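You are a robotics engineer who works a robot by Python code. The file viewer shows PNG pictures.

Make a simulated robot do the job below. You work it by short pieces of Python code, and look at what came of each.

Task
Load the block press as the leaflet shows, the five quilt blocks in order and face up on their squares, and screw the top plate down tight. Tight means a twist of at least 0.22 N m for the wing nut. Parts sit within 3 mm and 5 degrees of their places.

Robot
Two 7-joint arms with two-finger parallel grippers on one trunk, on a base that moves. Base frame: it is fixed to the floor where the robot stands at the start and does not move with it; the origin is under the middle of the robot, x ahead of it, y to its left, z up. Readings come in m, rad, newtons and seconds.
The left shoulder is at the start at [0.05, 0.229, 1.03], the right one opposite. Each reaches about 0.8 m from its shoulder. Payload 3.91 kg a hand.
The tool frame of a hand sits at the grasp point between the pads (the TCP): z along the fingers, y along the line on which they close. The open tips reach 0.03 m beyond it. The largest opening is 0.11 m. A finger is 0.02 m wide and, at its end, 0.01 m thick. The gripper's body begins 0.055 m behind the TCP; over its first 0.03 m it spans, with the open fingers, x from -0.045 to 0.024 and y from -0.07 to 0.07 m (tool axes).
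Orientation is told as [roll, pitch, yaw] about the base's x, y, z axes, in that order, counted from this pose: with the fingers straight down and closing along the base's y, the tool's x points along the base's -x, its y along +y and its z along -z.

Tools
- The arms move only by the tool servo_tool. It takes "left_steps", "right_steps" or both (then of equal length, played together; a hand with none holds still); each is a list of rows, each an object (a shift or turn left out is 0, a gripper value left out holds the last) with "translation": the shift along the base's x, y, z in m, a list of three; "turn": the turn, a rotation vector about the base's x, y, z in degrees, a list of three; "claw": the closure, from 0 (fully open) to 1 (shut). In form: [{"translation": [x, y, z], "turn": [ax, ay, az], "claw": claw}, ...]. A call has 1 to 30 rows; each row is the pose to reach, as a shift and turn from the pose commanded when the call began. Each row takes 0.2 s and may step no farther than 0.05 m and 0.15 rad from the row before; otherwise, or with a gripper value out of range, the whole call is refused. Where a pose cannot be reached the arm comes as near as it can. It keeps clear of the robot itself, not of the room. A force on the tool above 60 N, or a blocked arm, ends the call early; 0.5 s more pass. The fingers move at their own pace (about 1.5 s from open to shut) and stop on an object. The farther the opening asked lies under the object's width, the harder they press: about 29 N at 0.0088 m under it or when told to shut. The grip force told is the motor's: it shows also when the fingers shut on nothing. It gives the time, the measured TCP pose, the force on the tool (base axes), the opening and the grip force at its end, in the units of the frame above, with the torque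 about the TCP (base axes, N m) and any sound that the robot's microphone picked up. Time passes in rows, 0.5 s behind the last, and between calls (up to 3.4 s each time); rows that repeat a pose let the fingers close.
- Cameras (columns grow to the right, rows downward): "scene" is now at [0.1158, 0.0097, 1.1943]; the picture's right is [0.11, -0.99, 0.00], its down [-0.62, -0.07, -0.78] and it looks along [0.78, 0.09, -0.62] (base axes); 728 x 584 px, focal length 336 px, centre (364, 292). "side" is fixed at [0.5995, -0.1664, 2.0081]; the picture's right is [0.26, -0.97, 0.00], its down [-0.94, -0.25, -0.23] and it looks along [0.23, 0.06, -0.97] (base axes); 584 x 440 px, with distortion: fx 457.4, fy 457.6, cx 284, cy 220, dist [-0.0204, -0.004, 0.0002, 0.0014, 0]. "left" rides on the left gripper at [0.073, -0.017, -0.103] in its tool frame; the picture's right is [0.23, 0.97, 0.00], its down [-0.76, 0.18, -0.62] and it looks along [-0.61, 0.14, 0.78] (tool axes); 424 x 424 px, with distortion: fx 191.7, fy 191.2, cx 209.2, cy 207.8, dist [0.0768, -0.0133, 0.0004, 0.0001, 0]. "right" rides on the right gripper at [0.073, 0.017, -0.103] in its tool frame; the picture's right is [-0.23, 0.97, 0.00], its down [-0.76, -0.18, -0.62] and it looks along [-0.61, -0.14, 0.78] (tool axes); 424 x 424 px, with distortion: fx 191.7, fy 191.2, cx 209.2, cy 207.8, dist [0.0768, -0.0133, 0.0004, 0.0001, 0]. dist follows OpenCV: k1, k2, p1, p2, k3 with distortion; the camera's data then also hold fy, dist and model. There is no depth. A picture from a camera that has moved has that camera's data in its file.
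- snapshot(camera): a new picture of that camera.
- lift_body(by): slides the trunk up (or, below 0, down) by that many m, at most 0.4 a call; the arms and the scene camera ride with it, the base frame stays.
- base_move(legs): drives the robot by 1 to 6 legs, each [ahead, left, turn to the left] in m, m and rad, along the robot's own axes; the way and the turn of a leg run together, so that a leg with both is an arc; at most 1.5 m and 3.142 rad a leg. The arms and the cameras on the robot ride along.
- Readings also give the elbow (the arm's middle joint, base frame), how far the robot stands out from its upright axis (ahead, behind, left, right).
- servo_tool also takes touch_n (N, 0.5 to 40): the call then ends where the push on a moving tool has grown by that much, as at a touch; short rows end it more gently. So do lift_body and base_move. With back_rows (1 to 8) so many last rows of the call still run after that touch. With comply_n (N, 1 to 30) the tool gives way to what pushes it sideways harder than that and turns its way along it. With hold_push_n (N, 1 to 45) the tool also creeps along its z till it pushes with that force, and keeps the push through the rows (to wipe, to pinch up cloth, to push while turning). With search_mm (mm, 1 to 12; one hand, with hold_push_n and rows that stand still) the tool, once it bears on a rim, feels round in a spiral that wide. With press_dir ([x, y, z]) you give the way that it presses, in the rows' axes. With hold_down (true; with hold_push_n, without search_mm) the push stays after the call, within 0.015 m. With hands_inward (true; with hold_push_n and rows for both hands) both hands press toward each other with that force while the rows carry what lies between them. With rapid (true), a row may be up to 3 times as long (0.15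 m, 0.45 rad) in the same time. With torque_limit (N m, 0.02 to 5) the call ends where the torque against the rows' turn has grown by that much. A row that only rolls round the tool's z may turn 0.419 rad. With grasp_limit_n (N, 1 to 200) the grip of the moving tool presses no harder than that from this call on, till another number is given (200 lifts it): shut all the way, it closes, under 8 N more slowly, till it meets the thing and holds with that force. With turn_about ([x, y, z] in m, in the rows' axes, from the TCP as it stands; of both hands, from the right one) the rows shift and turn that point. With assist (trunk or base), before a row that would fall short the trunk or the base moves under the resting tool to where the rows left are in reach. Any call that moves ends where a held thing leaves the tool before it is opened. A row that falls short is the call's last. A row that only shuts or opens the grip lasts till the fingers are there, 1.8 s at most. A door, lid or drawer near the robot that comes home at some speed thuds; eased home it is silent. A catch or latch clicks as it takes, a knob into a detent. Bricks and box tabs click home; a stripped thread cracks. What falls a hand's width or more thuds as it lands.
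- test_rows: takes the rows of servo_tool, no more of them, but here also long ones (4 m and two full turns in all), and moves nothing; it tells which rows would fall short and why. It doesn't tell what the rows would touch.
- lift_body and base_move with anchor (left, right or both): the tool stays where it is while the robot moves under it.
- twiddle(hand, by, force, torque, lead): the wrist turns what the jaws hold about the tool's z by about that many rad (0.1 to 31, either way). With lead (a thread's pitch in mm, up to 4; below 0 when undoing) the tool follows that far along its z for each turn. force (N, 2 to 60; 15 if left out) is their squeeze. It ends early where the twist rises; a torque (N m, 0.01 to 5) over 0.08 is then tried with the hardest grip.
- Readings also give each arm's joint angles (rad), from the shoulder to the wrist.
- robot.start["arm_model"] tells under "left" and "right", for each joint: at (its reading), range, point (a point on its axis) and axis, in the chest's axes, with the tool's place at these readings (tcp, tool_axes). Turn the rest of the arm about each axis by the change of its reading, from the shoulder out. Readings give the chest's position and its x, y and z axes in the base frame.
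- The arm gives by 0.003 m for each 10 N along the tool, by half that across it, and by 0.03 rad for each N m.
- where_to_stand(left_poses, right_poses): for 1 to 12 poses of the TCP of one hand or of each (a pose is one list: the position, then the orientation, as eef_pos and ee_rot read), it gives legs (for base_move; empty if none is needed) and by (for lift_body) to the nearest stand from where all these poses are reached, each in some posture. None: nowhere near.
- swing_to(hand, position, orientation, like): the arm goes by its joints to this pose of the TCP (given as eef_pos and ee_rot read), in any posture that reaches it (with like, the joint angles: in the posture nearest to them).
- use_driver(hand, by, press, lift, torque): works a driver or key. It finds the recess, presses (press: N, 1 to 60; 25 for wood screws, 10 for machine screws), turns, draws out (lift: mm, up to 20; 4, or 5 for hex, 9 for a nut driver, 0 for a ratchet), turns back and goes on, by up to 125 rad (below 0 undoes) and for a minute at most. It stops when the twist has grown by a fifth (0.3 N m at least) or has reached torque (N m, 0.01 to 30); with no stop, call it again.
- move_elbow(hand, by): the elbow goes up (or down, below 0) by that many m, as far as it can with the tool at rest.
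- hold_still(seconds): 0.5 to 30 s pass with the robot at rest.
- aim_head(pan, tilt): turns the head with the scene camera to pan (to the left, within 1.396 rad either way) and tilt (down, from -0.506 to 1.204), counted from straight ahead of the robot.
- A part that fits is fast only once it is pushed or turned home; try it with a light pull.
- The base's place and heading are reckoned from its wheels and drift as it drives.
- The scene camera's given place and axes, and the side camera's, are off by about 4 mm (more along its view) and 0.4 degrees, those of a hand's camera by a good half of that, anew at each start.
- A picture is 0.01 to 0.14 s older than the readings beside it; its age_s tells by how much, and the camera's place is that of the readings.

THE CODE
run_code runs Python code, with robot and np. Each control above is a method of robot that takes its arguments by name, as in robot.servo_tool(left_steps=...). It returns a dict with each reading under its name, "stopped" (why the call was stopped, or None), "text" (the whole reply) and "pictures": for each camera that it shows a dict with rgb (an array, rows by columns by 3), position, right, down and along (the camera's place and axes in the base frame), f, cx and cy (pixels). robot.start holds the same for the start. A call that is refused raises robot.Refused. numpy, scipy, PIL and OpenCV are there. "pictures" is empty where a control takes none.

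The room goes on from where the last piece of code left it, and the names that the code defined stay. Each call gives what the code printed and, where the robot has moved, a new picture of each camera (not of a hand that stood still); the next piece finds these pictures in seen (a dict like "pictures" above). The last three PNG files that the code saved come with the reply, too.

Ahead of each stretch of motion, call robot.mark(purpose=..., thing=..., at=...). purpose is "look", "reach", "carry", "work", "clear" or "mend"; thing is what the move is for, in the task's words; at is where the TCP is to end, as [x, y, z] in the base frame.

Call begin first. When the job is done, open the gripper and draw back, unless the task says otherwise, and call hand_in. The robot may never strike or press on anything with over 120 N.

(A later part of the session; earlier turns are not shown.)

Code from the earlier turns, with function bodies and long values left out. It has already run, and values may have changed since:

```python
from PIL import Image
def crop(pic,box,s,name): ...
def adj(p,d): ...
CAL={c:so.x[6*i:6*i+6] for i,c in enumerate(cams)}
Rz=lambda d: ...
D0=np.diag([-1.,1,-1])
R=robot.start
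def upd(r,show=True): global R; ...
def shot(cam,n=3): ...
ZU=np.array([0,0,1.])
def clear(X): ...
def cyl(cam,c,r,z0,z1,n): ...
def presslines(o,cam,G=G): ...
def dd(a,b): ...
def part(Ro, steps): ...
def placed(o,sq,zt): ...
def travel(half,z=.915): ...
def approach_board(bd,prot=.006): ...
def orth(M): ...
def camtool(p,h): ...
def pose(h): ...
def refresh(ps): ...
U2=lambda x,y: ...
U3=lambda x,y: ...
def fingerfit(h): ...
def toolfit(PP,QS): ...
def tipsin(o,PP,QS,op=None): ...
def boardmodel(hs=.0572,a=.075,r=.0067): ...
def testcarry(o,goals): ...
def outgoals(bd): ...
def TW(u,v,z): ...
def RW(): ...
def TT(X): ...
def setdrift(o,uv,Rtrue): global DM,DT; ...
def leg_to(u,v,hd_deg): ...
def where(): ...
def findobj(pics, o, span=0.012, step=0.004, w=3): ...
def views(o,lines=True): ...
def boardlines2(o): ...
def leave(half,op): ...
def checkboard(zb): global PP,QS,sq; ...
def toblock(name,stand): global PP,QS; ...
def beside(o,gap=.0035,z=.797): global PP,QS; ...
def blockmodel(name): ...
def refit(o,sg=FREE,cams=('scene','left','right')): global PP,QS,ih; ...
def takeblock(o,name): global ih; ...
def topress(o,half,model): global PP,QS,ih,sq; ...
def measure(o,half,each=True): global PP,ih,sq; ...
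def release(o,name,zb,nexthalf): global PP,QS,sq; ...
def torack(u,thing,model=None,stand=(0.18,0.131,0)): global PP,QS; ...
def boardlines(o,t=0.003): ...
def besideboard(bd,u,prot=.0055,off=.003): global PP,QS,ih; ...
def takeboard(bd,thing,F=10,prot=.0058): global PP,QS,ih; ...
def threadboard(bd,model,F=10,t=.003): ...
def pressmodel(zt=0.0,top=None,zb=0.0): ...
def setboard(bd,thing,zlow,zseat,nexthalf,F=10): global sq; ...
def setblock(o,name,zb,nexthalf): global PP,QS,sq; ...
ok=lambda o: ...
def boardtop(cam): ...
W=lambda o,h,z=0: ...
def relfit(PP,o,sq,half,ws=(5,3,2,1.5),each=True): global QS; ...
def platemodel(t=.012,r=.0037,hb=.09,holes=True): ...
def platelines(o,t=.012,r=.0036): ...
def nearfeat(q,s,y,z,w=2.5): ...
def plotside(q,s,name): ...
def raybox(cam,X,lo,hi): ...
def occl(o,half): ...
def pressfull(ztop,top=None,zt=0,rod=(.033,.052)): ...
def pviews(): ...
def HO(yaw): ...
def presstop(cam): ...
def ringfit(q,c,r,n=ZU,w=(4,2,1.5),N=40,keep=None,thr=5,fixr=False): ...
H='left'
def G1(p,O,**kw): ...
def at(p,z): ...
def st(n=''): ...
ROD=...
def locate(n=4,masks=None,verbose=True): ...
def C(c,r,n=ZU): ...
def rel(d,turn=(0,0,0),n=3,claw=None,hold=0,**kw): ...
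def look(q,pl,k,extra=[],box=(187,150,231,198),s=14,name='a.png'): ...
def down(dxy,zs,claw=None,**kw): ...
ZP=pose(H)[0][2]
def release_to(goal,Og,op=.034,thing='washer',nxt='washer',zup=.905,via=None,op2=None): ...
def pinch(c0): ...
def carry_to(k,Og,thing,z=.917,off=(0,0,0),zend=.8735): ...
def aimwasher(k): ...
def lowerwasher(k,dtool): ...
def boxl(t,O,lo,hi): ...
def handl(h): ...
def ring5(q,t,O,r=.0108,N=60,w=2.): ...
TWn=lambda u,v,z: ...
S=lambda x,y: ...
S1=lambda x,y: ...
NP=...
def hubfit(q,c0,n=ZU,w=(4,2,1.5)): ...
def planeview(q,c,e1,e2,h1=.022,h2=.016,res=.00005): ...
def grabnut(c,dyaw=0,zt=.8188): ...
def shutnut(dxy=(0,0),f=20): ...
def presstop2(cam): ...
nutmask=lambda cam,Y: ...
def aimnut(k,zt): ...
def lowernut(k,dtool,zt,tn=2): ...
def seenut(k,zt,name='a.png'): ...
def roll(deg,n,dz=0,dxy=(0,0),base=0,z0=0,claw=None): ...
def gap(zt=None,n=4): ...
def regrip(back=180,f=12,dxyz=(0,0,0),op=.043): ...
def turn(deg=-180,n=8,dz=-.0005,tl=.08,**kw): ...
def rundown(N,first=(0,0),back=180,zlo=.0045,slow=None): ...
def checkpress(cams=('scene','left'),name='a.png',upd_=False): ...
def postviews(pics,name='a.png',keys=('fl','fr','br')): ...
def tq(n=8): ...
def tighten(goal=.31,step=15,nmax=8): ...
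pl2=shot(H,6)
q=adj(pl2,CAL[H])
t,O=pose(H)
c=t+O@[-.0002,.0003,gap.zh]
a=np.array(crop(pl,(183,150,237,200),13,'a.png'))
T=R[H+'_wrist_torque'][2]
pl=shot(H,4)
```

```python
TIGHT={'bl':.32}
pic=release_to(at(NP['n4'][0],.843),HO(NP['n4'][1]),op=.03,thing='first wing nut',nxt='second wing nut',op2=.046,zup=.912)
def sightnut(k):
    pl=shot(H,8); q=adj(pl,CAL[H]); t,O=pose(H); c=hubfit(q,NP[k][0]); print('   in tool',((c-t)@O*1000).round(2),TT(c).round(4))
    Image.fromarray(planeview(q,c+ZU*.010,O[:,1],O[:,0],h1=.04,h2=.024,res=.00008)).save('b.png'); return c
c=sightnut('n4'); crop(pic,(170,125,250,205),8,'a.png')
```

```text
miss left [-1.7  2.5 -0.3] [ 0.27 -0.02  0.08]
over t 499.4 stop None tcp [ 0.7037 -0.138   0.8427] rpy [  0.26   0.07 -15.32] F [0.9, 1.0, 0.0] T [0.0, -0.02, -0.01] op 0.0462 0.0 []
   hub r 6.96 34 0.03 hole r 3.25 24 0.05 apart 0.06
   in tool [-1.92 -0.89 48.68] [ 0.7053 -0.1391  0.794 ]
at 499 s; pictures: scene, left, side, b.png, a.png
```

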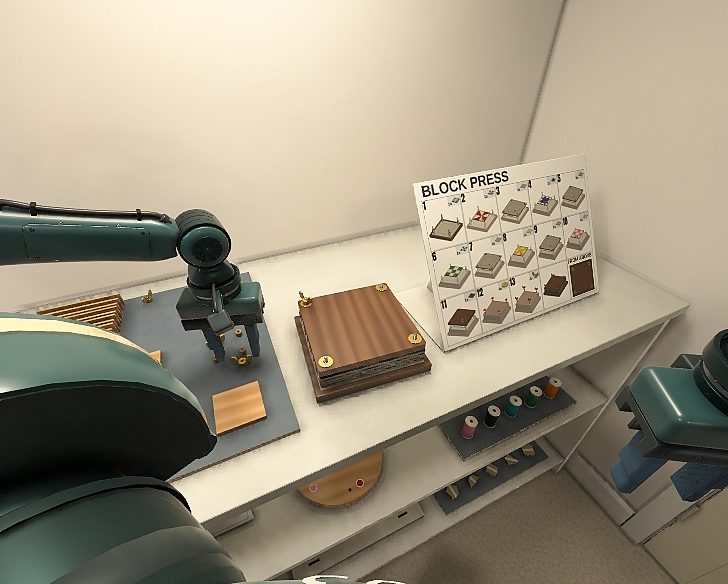

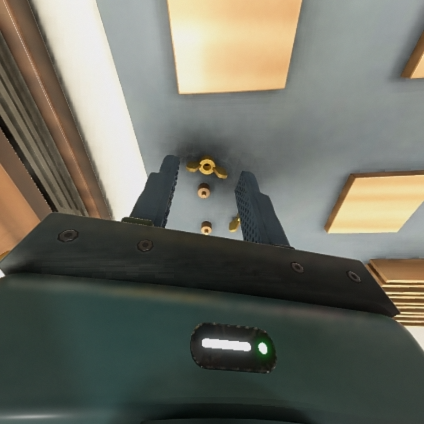

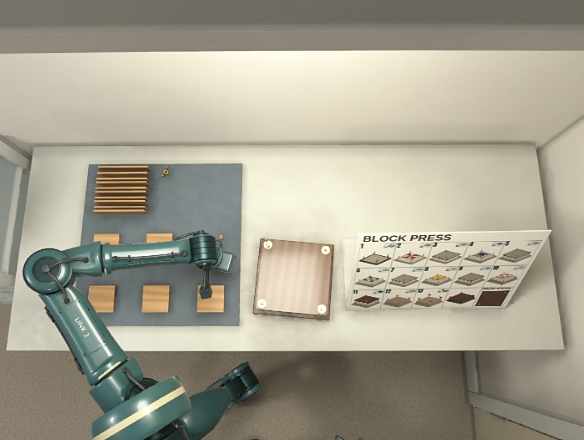

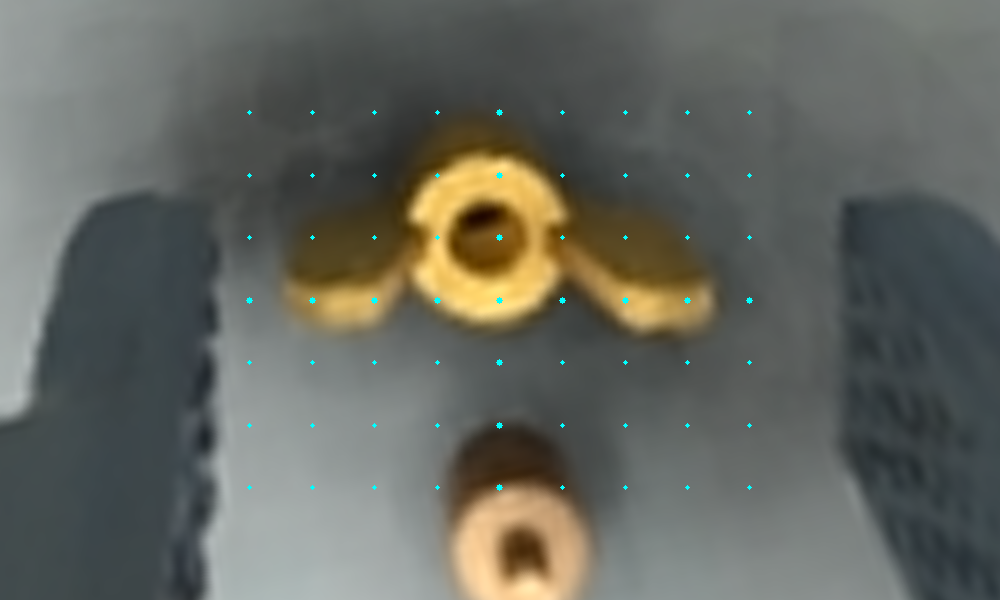

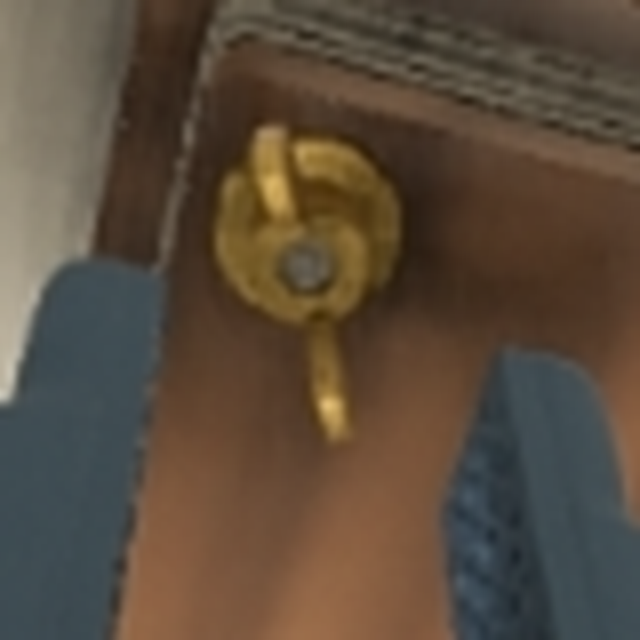

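```python
c2=grabnut(c)
t,O=pose(H); e=(c2-t)@O*1000
pg,NT=shutnut((e[0]+.2 if abs(e[0]+.2)>.5 else 0,0))
assert .0325<R['left_opening']<.0355
carry_to('fr',HO(45),'second wing nut to front right post',z=.914,zend=.886)
pl,q,t,Ot,c=aimnut('fr',NT[2]); print(R['left_joint angles'],R["left joints allow a turn about the tool's z of"])
```

```text
down t 500.7 stop None tcp [ 0.7066 -0.1397  0.8192] rpy [  0.22   0.06 -15.39] F [-0.7, 0.7, 0.0] T [0.01, 0.01, -0.03] op 0.0462 0.2 []
   hub r 6.97 34 0.06 hole r 3.27 24 0.03 apart 0.09
   nut in tool [ 0.02  0.57 25.19]
shut t 501.8 stop None tcp [ 0.7065 -0.1397  0.8191] rpy [  0.23   0.06 -15.38] F [0.2, 0.0, 0.6] T [0.02, -0.01, 0.01] op 0.0339 19.1 []
   hub r 6.97 34 0.06 hole r 3.25 24 0.05 apart 0.11
   nut in tool [-0.02  0.33 25.1 ]
   miss left [-1.6  0.4 -0.4] [ 0.11 -0.19  0.12]
hover t 506.0 stop None tcp [ 0.5857 -0.4084  0.9136] rpy [-0.04 -0.21 45.12] F [-0.1, 0.6, -0.3] T [0.02, -0.02, -0.01] op 0.0339 18.7 []
  fit: l/sq:55@0.37
   tool by picture - by reading [ 1.22 -1.46 -1.01] [ 0.01 -0.04  0.06]
   hub r 6.87 32 0.16 hole r 3.18 19 0.06 apart 0.26
nut [ 0.07  0.36 25.1 ] rod(fit) [-0.82  0.6  59.52] washer(reading) [-0.34  0.77 68.51] 32 0.07
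[1.347, 0.766, -1.176, 1.737, 1.447, -1.833, 2.758] [5.76, -0.175]
at 506 s; pictures: scene, left, side, a.png
```

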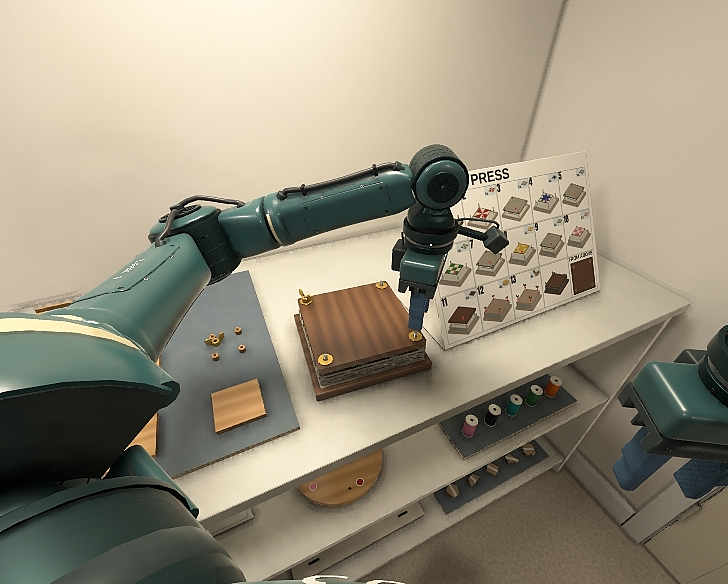

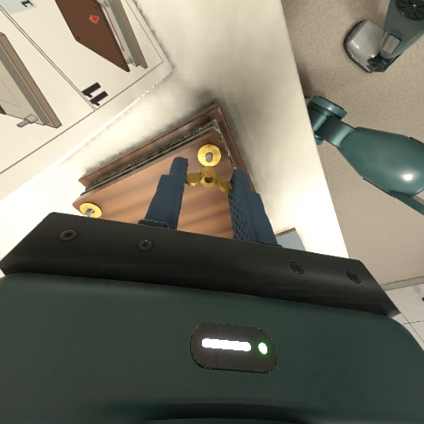

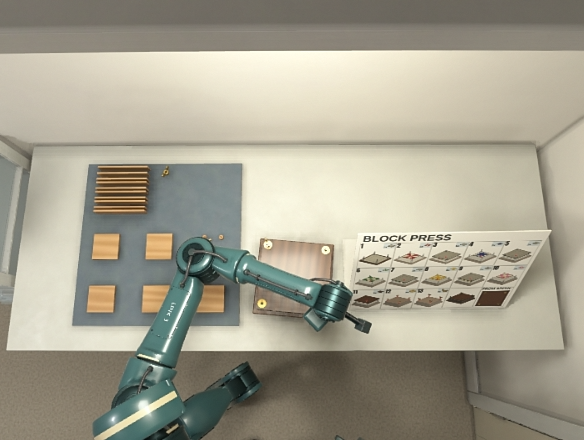

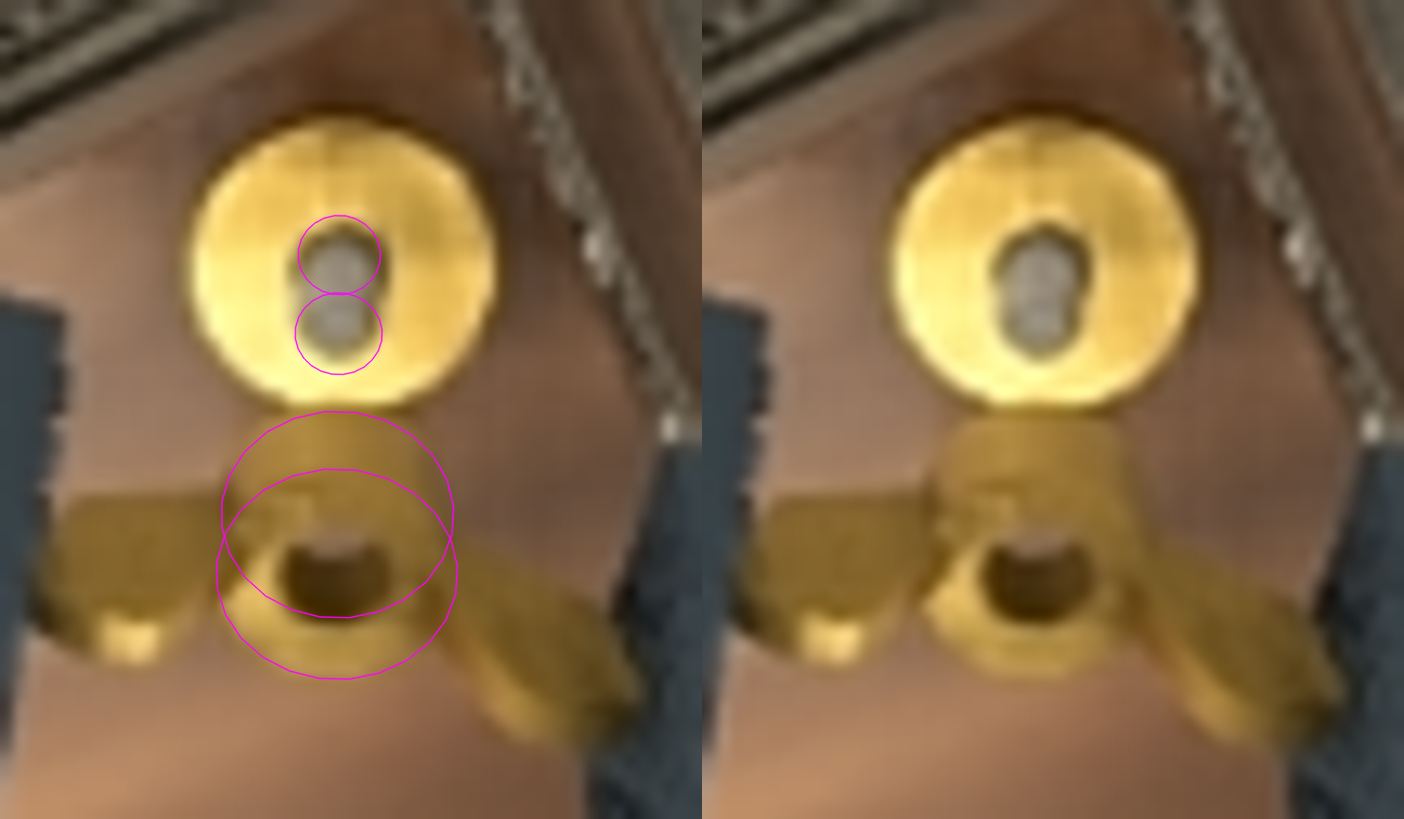

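```python
pl=lowernut('fr',(-0.2,0.3),NT[2]); zb=pose(H)[0][2]-ZP-(NT[2]+.007-.03)
assert zb<.0125 and R['stopped']
robot.mark(purpose='work',thing='second wing nut: start and run down',at=[float(x) for x in at(ROD['fr'],.877)])
upd(robot.servo_tool(left_steps=roll(-205,11),hold_push_n=3,torque_limit=.12),False); st('turn')
gap.zh=NT[2]; g,pl=gap(); crop(pl,(183,150,237,200),13,'b.png')
```

```text
down t 509.0 stop stopped in row 13 (left hand): the force on the tool changed by as much as was asked; the commanded pose now lies on the row's line, as far along as the tool got tcp [ 0.5876 -0.4079  0.8852] rpy [ 0.09 -0.22 45.01] F [-0.7, 0.0, -0.8] T [0.01, -0.01, 0.0] op 0.0339 18.6 []
nut base above plate 9.4
  fit: l/sq:31@0.30
   tool by picture - by reading [ 0.27 -1.22 -0.68] [ 0.01 -0.04  0.09]
   hub r 6.76 19 0.21 hole r 4.09 13 0.18 apart 0.37
nut [ 2.3   1.71 25.1 ] rod(fit) [ 0.34  0.71 31.5 ]
turn t 511.7 stop None tcp [ 0.5872 -0.4091  0.8812] rpy [   0.13   -0.16 -160.08] F [0.2, 0.5, 2.6] T [-0.05, 0.0, 0.04] op 0.0339 19.3 []
   hub z 25.54 y 0.25 (23,0.10)  washer z 38.30 y -0.26 (30,0.07)  gap 5.75
at 512 s; pictures: scene, left, side, a.png, b.png
```

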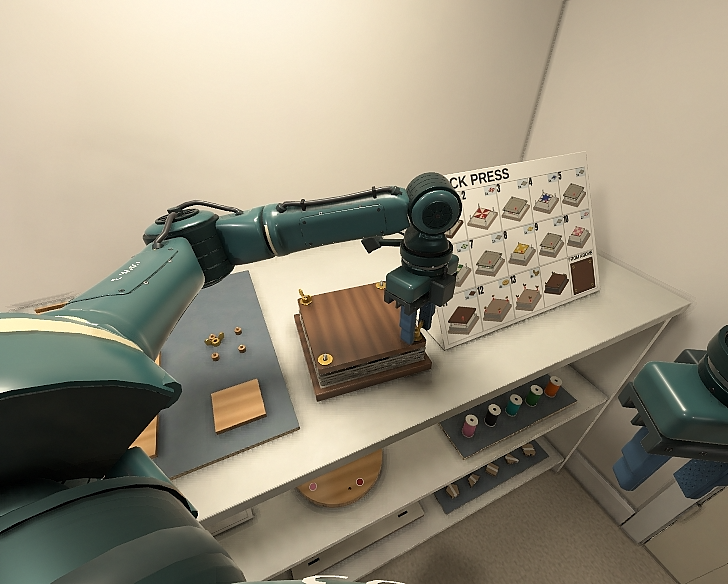

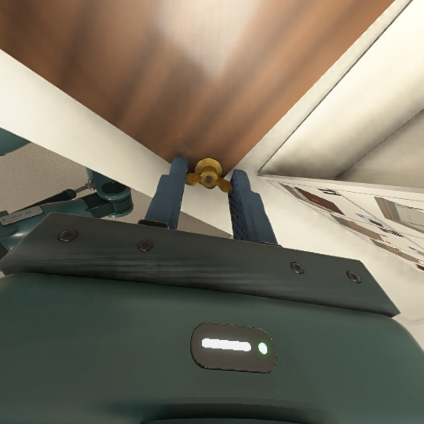

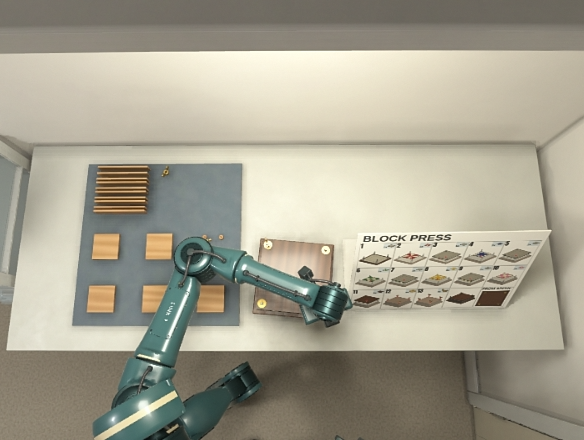

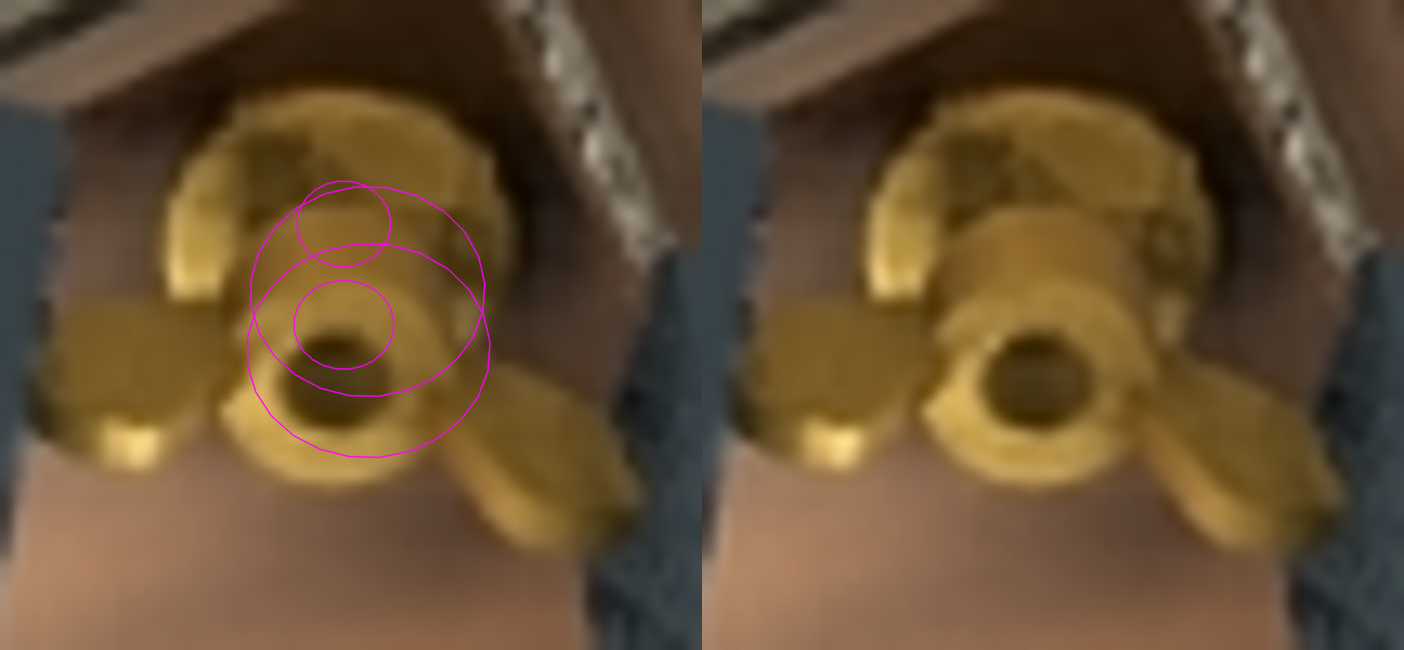

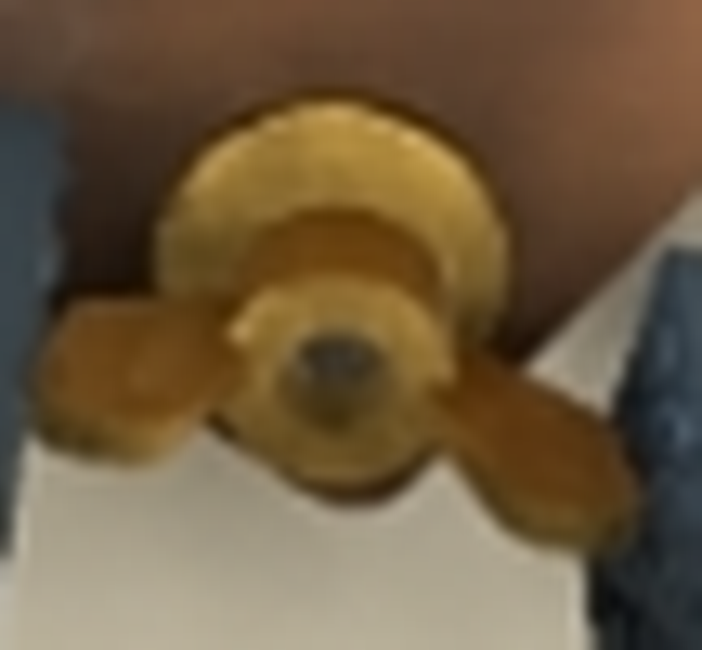

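```python
def rundown(N,back=180,zlo=.0045,f=18,tl=.12,**kw):
    dxy=np.zeros(2)
    for i in range(N):
        z=pose(H)[0][2]-ZP
        regrip(back,f=f,dxyz=(dxy[0],dxy[1],.0005 if z<zlo else 0)); F1=np.array(R[H+'_wrist_force'][:2]); o1=R[H+'_opening']; assert not R['stopped'],R['stopped']
        assert .0325<o1<.0355,o1
        turn(-back,n=int(np.ceil(back/23.5)),tl=tl); F2=np.array(R[H+'_wrist_force'][:2]); st('turn'); g,pl=gap()
        Fm=(F1+F2)/2; dxy=Fm*.00008 if np.linalg.norm(Fm)>1.2 else np.zeros(2)
        if R['stopped'] or R[H+'_wrist_torque'][2]>.095 or R[H+'_opening']<o1-.0005: break
    crop(pl,(183,150,237,200),13,'a.png'); return g
g=rundown(10)
```

```text
turn t 517.0 stop None tcp [ 0.5871 -0.4074  0.8795] rpy [  -0.21    0.21 -160.2 ] F [0.4, 3.1, 0.3] T [-0.04, -0.02, 0.01] op 0.0341 15.8 []
   hub z 24.34 y 0.51 (30,0.12)  washer z 36.04 y -0.26 (29,0.06)  gap 4.70
turn t 522.5 stop None tcp [ 0.588  -0.4086  0.8795] rpy [   0.04   -0.13 -160.12] F [-0.6, -0.4, 0.1] T [-0.02, 0.03, 0.03] op 0.0337 16.4 []
   hub z 23.99 y 0.26 (28,0.14)  washer z 35.73 y -0.17 (29,0.05)  gap 4.74
turn t 527.7 stop None tcp [ 0.5874 -0.4081  0.8788] rpy [  -0.1    -0.09 -160.36] F [0.1, 0.1, 0.1] T [-0.01, 0.0, 0.05] op 0.0339 15.8 []
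   hub z 23.93 y 0.23 (29,0.09)  washer z 35.12 y -0.19 (29,0.07)  gap 4.19
turn t 533.0 stop None tcp [ 0.5874 -0.4076  0.8779] rpy [  -0.23   -0.21 -160.15] F [-0.8, -0.5, 0.6] T [-0.03, 0.0, 0.04] op 0.0339 15.8 []
   hub z 24.09 y 0.39 (29,0.16)  washer z 34.78 y -0.18 (29,0.06)  gap 3.69
turn t 538.2 stop None tcp [ 0.5876 -0.4075  0.8778] rpy [  -0.04   -0.17 -160.33] F [0.8, 2.3, 0.6] T [0.1, 0.03, 0.04] op 0.0339 15.8 []
   hub z 23.97 y 0.34 (31,0.13)  washer z 34.07 y -0.30 (29,0.04)  gap 3.11
turn t 543.7 stop None tcp [ 0.5868 -0.4071  0.878 ] rpy [  -0.24   -0.37 -160.45] F [-3.3, 1.6, 0.1] T [-0.01, -0.02, 0.01] op 0.0339 16.0 []
   hub z 25.03 y 0.21 (31,0.12)  washer z 34.87 y -0.20 (29,0.07)  gap 2.85
turn t 549.0 stop None tcp [ 0.5867 -0.408   0.8786] rpy [   0.03   -0.14 -160.15] F [-1.5, -0.9, 0.6] T [0.02, -0.03, 0.06] op 0.0339 16.4 []
   hub z 25.49 y 0.32 (36,0.11)  washer z 34.89 y -0.15 (29,0.08)  gap 2.40
turn t 554.7 stop None tcp [ 0.5869 -0.4084  0.8783] rpy [  -0.18   -0.26 -160.34] F [-0.6, 0.0, 0.0] T [0.02, -0.02, 0.03] op 0.0337 16.1 []
   hub z 25.77 y 0.34 (35,0.10)  washer z 34.71 y -0.12 (29,0.08)  gap 1.94
turn t 560.2 stop stopped in row 8 (left hand): the torque grew by the amount asked; the commanded pose is now the measured one tcp [ 0.5874 -0.4091  0.8769] rpy [  -0.21   -0.23 -158.24] F [-0.1, 0.6, 0.3] T [-0.01, 0.01, -0.08] op 0.0338 15.3 []
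   hub z 25.14 y 0.33 (34,0.12)  washer z 33.64 y -0.31 (30,0.06)  gap 1.50
at 560 s; pictures: scene, left, side, a.png
```

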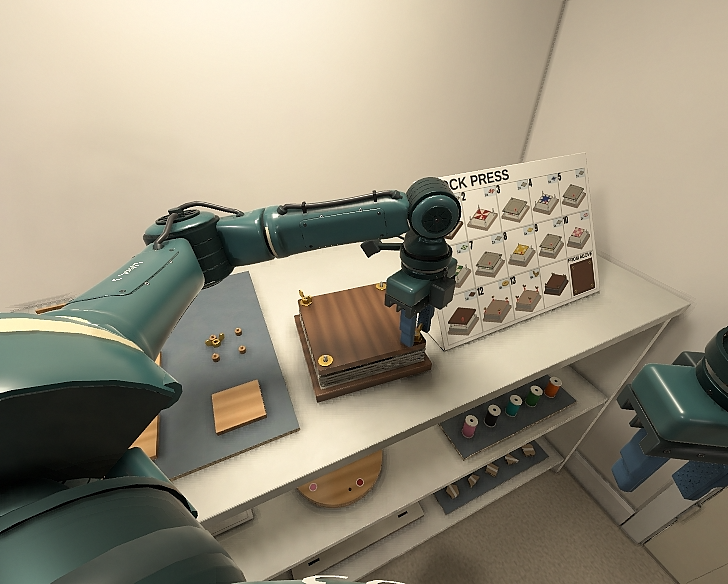

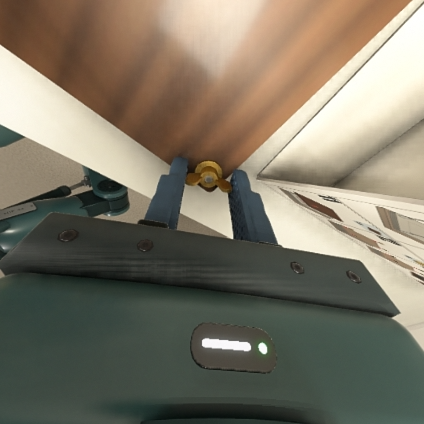

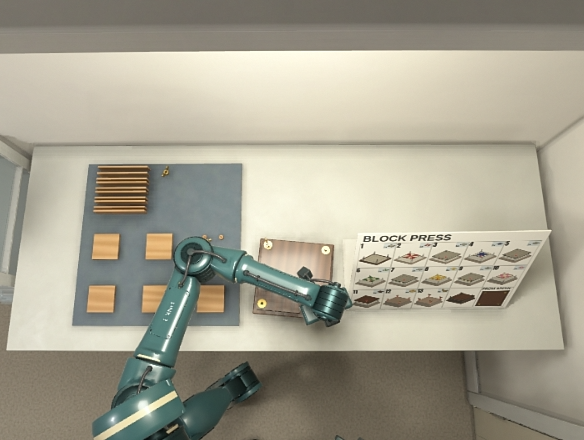

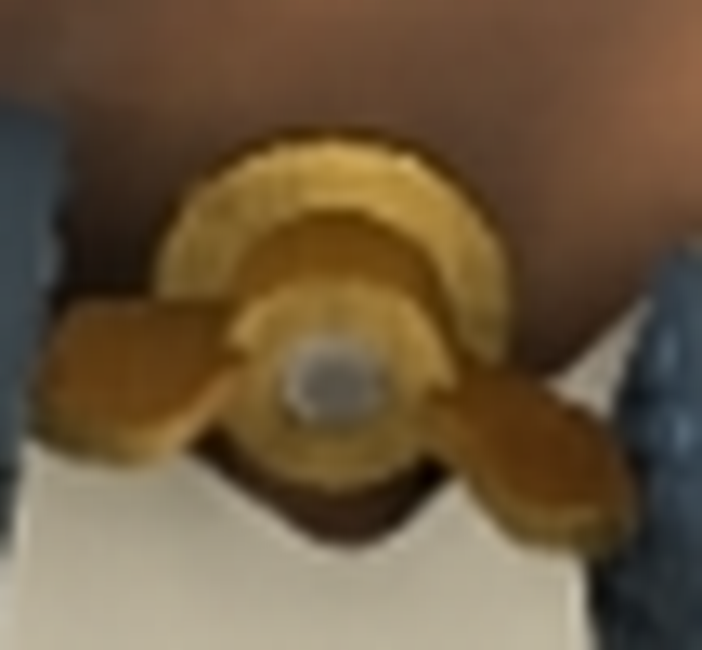

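```python
def nip(first=110,goal=.30,step=15,maxdeg=135,back=67):
    regrip(back=back,f=200); st('hub grip'); assert .0105<R[H+'_opening']<.016
    done=0; d=first
    while done<maxdeg:
        T=R[H+'_wrist_torque'][2]; d=min(d,maxdeg-done)
        turn(-d,n=max(3,int(np.ceil(d/8))),dz=-.001*d/360,tl=float(max(.1,.43-T))); st('tight'); done+=d; d=step
        if R['stopped'] or R[H+'_wrist_torque'][2]>=goal: break
    pl=shot(H,4); crop(pl,(183,150,237,200),13,'a.png'); print('turned',done)
robot.mark(purpose='work',thing='second wing nut: tighten',at=[float(x) for x in pose(H)[0]])
nip(first=118,maxdeg=133)
```

```text
hub grip t 562.5 stop None tcp [ 0.587  -0.4084  0.8779] rpy [ -0.13  -0.21 -90.68] F [-0.6, 0.1, 0.0] T [0.01, 0.05, 0.01] op 0.0119 28.9 []
tight t 568.2 stop None tcp [ 0.5873 -0.4072  0.878 ] rpy [  0.04  -0.14 151.97] F [-0.5, 0.4, -0.1] T [0.06, -0.06, 0.34] op 0.0123 29.5 []
turned 118
at 568 s; pictures: scene, left, side, a.png
```

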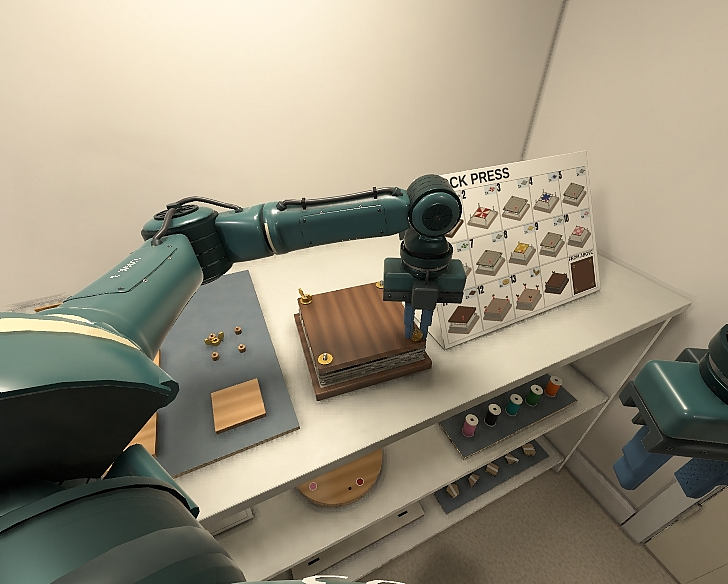

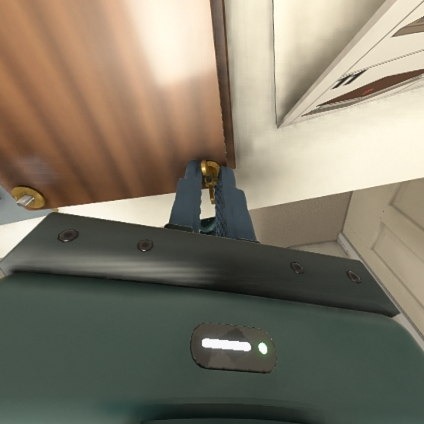

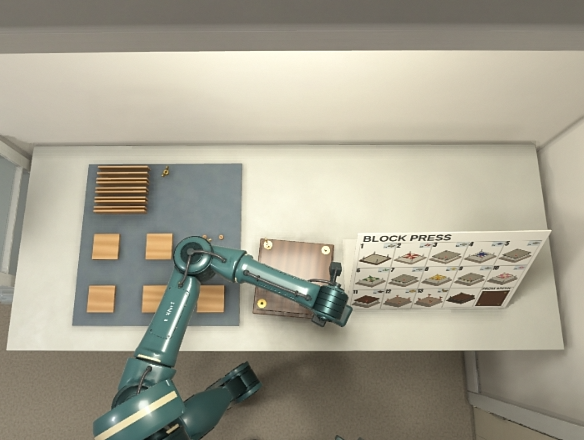

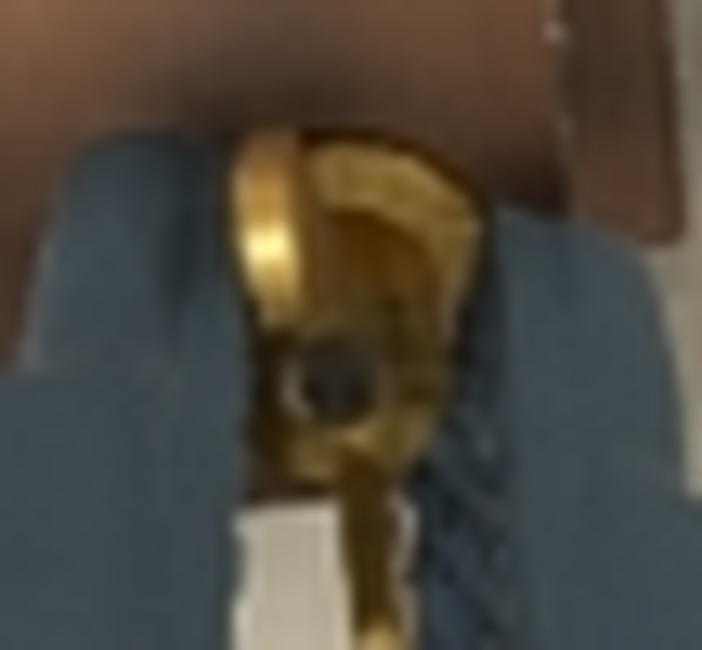

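```python
TIGHT['fr']=.34
pic=release_to(at(NP['n1'][0],.843),HO(NP['n1'][1]),op=.03,thing='second wing nut',nxt='third wing nut',op2=.046,zup=.912)
c=sightnut('n1'); crop(pic,(170,125,250,205),8,'a.png'); print(R['left_joint angles'],R['chest position'])
```

```text
miss left [-1.   0.6 -1.2] [0.14 0.31 0.11]
over t 575.9 stop None tcp [0.9688 0.0166 0.8418] rpy [  -0.34   -0.02 -112.99] F [0.2, 0.3, -0.2] T [0.01, 0.0, -0.03] op 0.0462 0.0 []
   hub r 6.9 33 0.04 hole r 3.19 24 0.05 apart 0.09
   in tool [ 0.48  2.59 47.81] [0.9711 0.0161 0.794 ]
[1.084, 1.497, -1.194, 0.761, 1.625, -1.478, -1.67] [0.1714, -0.0595, 1.0741]
at 576 s; pictures: scene, left, side, b.png, a.png
```

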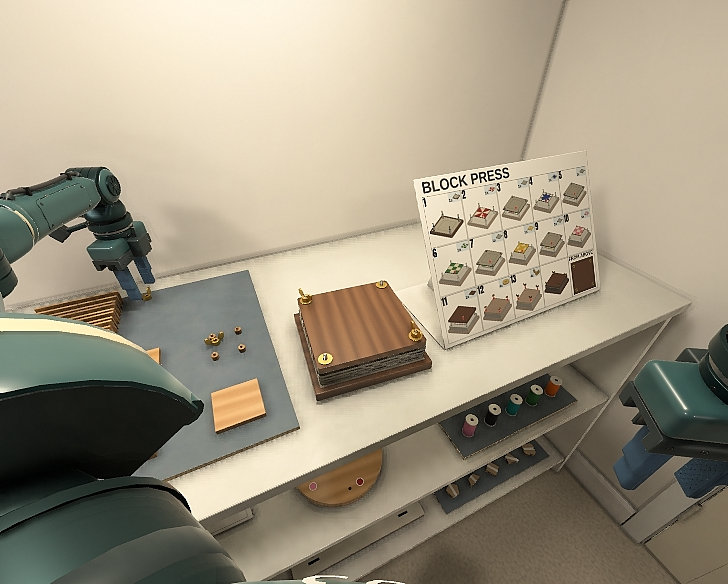

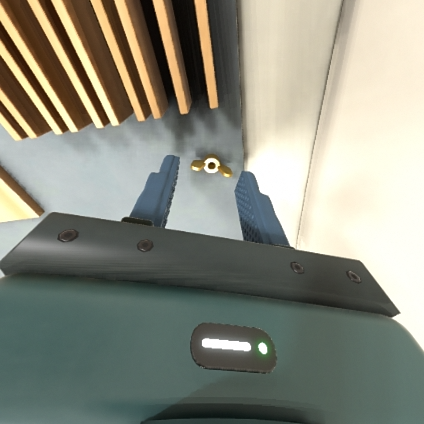

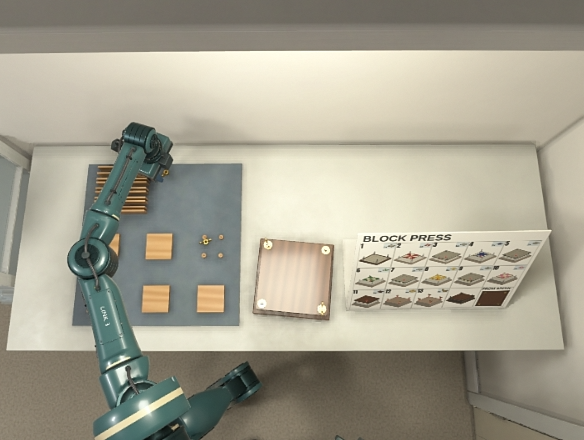

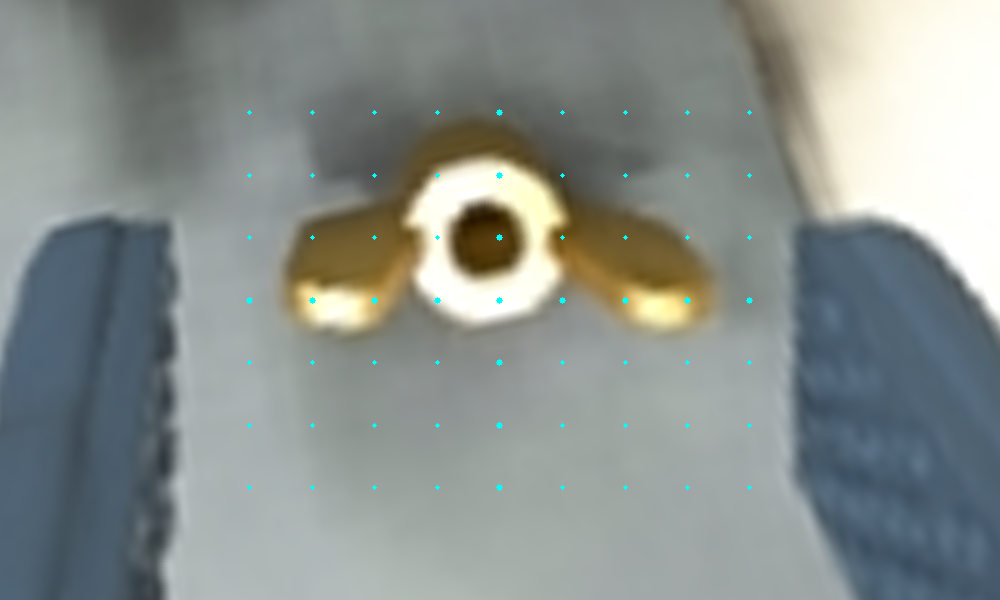

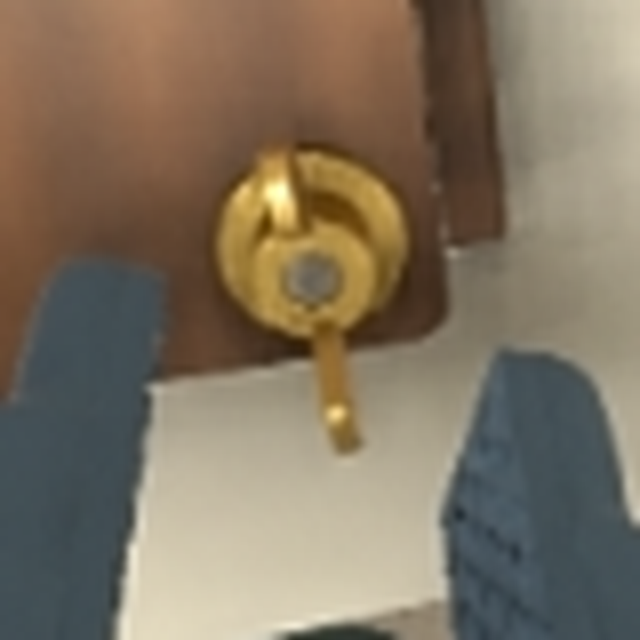

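```python
c2=grabnut(c,zt=.8184)
t,O=pose(H); e=(c2-t)@O*1000
pg,NT=shutnut((e[0]+.2 if abs(e[0]+.2)>.5 else 0,0))
assert .0325<R['left_opening']<.0355
carry_to('br',HO(-78),'third wing nut to back right post',z=.914,zend=.886,off=(.0005,.001,0))
pl,q,t,Ot,c=aimnut('br',NT[2]); print(R['left_joint angles'],R["left joints allow a turn about the tool's z of"])
```

```text
down t 577.4 stop None tcp [0.9708 0.0167 0.8187] rpy [  -0.36    0.14 -113.02] F [1.0, -0.1, 0.3] T [0.01, -0.01, 0.0] op 0.0462 0.1 []
   hub r 6.94 34 0.05 hole r 3.27 24 0.04 apart 0.03
   nut in tool [-0.74 -0.22 24.72]
shut t 578.5 stop None tcp [0.9703 0.0154 0.8179] rpy [  -0.36    0.04 -113.06] F [0.1, 0.5, 0.8] T [-0.02, 0.01, -0.05] op 0.0338 18.5 []
   hub r 6.9 33 0.04 hole r 3.27 24 0.03 apart 0.07
   nut in tool [ 0.34  0.45 23.94]
   miss left [1.  0.1 1.6] [-0.47 -0.03  0.2 ]
hover t 584.9 stop None tcp [ 0.7381 -0.4215  0.9156] rpy [ -0.03  -0.47 -77.8 ] F [-0.9, 0.3, -0.8] T [-0.01, 0.0, -0.01] op 0.0338 18.7 []
  fit: l/sq:49@0.23
   tool by picture - by reading [-1.37 -0.33 -0.92] [-0.03  0.07  0.17]
   hub r 6.85 31 0.07 hole r 3.26 21 0.13 apart 0.15
nut [ 0.46  0.46 23.94] rod(fit) [-0.26 -0.18 61.24] washer(reading) [ 0.63 -0.69 70.54] 38 0.07
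[1.37, 0.773, -1.115, 1.241, 1.328, -1.812, 0.096] [2.967, -2.967]
at 585 s; pictures: scene, left, side, a.png
```

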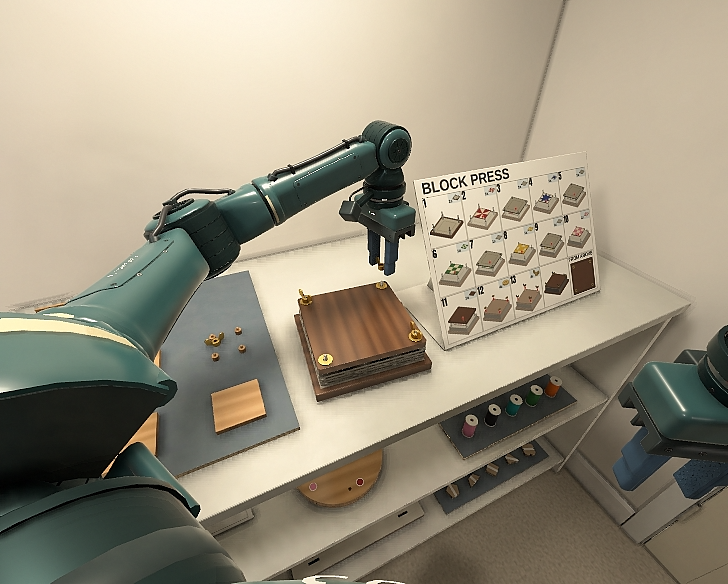

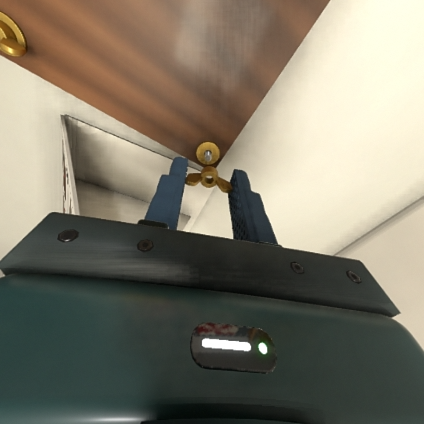

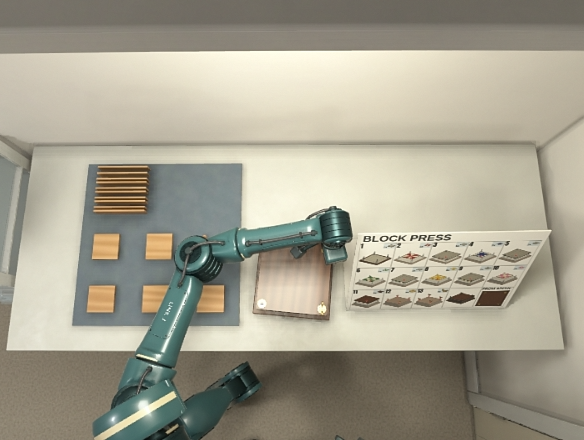

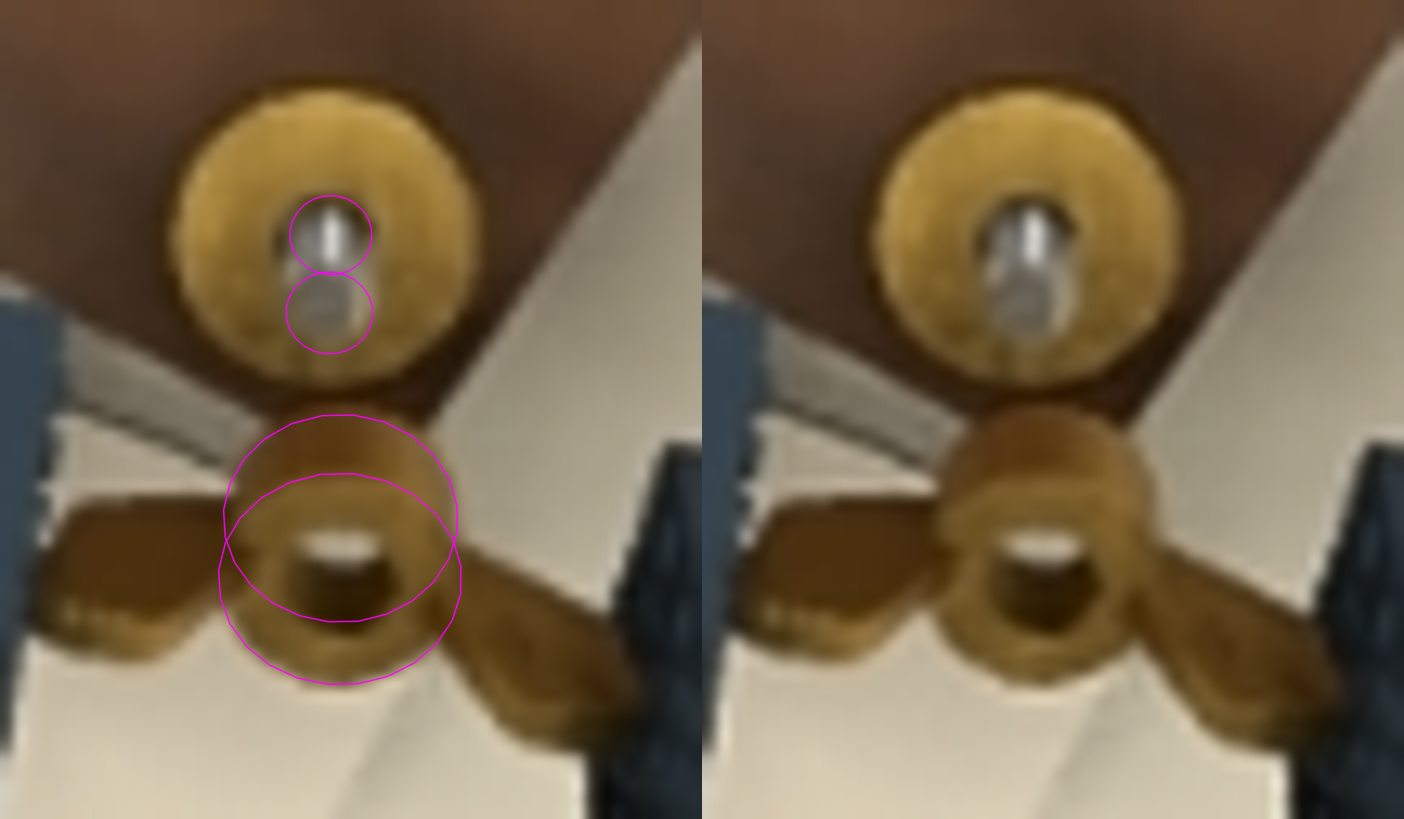

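```python
def cardpts():
    s=np.linspace(0,1,140)[:,None]; E=LFbottom+(LFtop-LFbottom)*s; E[:,1]=np.maximum(E[:,1],-.4745)
    return np.concatenate([E+np.array([du,-dv,0]) for dv in (0,.005,.01,.02,.03,.05) for du in (0,.003)])
CP=cardpts()
def cardclear(k,z,yaw):
    t=np.r_[TT(ROD[k])[:2],z]; O=Rz(yaw)@D0; Y=(CP-t)@O; out={}
    for nm,lo,hi in (('body',(-.024,-.055,-.101),(.024,.055,-.055)),('motor',(-.045,-.018,-.097),(0,.018,-.06)),('cam',(.06,-.04,-.138),(.104,.002,-.092))):
        out[nm]=np.linalg.norm(np.maximum(np.maximum(np.array(lo)-Y,Y-np.array(hi)),0),axis=1).min()
    m=(Y[:,2]<-.1); out['wrist']=(np.hypot(Y[m,0],Y[m,1])-.037).min()
    return out
for z in (.885,.880,.8765):
    print(z,[(y,round(min(cardclear('br',z,y).values())*1000,1),min(cardclear('br',z,y),key=cardclear('br',z,y).get)[0]) for y in range(10,-216,-15)])
```

```text
0.885 [(10, np.float64(10.8), 'c'), (-5, np.float64(2.7), 'b'), (-20, np.float64(4.6), 'b'), (-35, np.float64(5.4), 'b'), (-50, np.float64(2.6), 'b'), (-65, np.float64(6.9), 'b'), (-80, np.float64(14.5), 'w'), (-95, np.float64(13.6), 'm'), (-110, np.float64(14.5), 'w'), (-125, np.float64(14.5), 'w'), (-140, np.float64(13.3), 'm'), (-155, np.float64(14.5), 'w'), (-170, np.float64(14.0), 'b'), (-185, np.float64(2.7), 'b'), (-200, np.float64(4.6), 'b'), (-215, np.float64(5.4), 'b')]
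0.88 [(10, np.float64(8.3), 'c'), (-5, np.float64(5.2), 'b'), (-20, np.float64(5.5), 'b'), (-35, np.float64(7.0), 'b'), (-50, np.float64(4.4), 'b'), (-65, np.float64(6.9), 'b'), (-80, np.float64(14.5), 'w'), (-95, np.float64(14.5), 'w'), (-110, np.float64(14.5), 'w'), (-125, np.float64(14.5), 'w'), (-140, np.float64(14.5), 'w'), (-155, np.float64(14.5), 'w'), (-170, np.float64(14.5), 'w'), (-185, np.float64(5.2), 'b'), (-200, np.float64(5.5), 'b'), (-215, np.float64(7.0), 'b')]
0.8765 [(10, np.float64(6.6), 'c'), (-5, np.float64(6.9), 'b'), (-20, np.float64(6.2), 'b'), (-35, np.float64(8.1), 'b'), (-50, np.float64(5.9), 'b'), (-65, np.float64(6.9), 'b'), (-80, np.float64(14.5), 'w'), (-95, np.float64(14.5), 'w'), (-110, np.float64(14.5), 'w'), (-125, np.float64(14.5), 'w'), (-140, np.float64(14.5), 'w'), (-155, np.float64(14.5), 'w'), (-170, np.float64(14.5), 'w'), (-185, np.float64(6.9), 'b'), (-200, np.float64(6.2), 'b'), (-215, np.float64(8.1), 'b')]
at 585 s; pictures: none, as the robot has not moved
```

```python
NT=NT.copy(); NT[2]=.0246
pl=lowernut('br',(0.4,-0.65),NT[2]); zb=pose(H)[0][2]-ZP-(NT[2]+.007-.03)
assert zb<.0125 and R['stopped']
robot.mark(purpose='work',thing='third wing nut: start and run down',at=[float(x) for x in at(ROD['br'],.877)])
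upd(robot.servo_tool(left_steps=roll(-102,9),hold_push_n=3,torque_limit=.12),False); st('turn')
gap.zh=NT[2]; g,pl=gap(); crop(pl,(183,150,237,200),13,'b.png'); crop(shot('scene',3),(330,120,450,310),5,'c.png')
```

```text
down t 587.8 stop stopped in row 12 (left hand): the force on the tool changed by as much as was asked; the commanded pose now lies on the row's line, as far along as the tool got tcp [ 0.7356 -0.423   0.8851] rpy [ -0.13  -0.3  -77.83] F [-0.5, -1.1, -0.2] T [-0.02, 0.01, -0.01] op 0.0338 19.0 []
nut base above plate 9.8
  fit: l/sq:24@0.19
   tool by picture - by reading [ 0.24  0.87 -0.43] [-0.01  0.02  0.1 ]
   hub r 7.08 33 0.09 hole r 3.27 24 0.05 apart 0.14
nut [-0.06  0.65 24.6 ] rod(fit) [-0.43  0.69 31.28]
turn t 590.0 stop None tcp [ 0.7365 -0.4214  0.8803] rpy [   0.27   -0.17 -179.94] F [1.2, -1.5, 1.7] T [0.01, -0.01, 0.02] op 0.0338 19.0 []
   hub z 24.78 y 0.50 (31,0.12)  washer z 37.66 y -0.45 (30,0.08)  gap 5.88
at 590 s; pictures: scene, left, side, a.png, b.png, c.png
```

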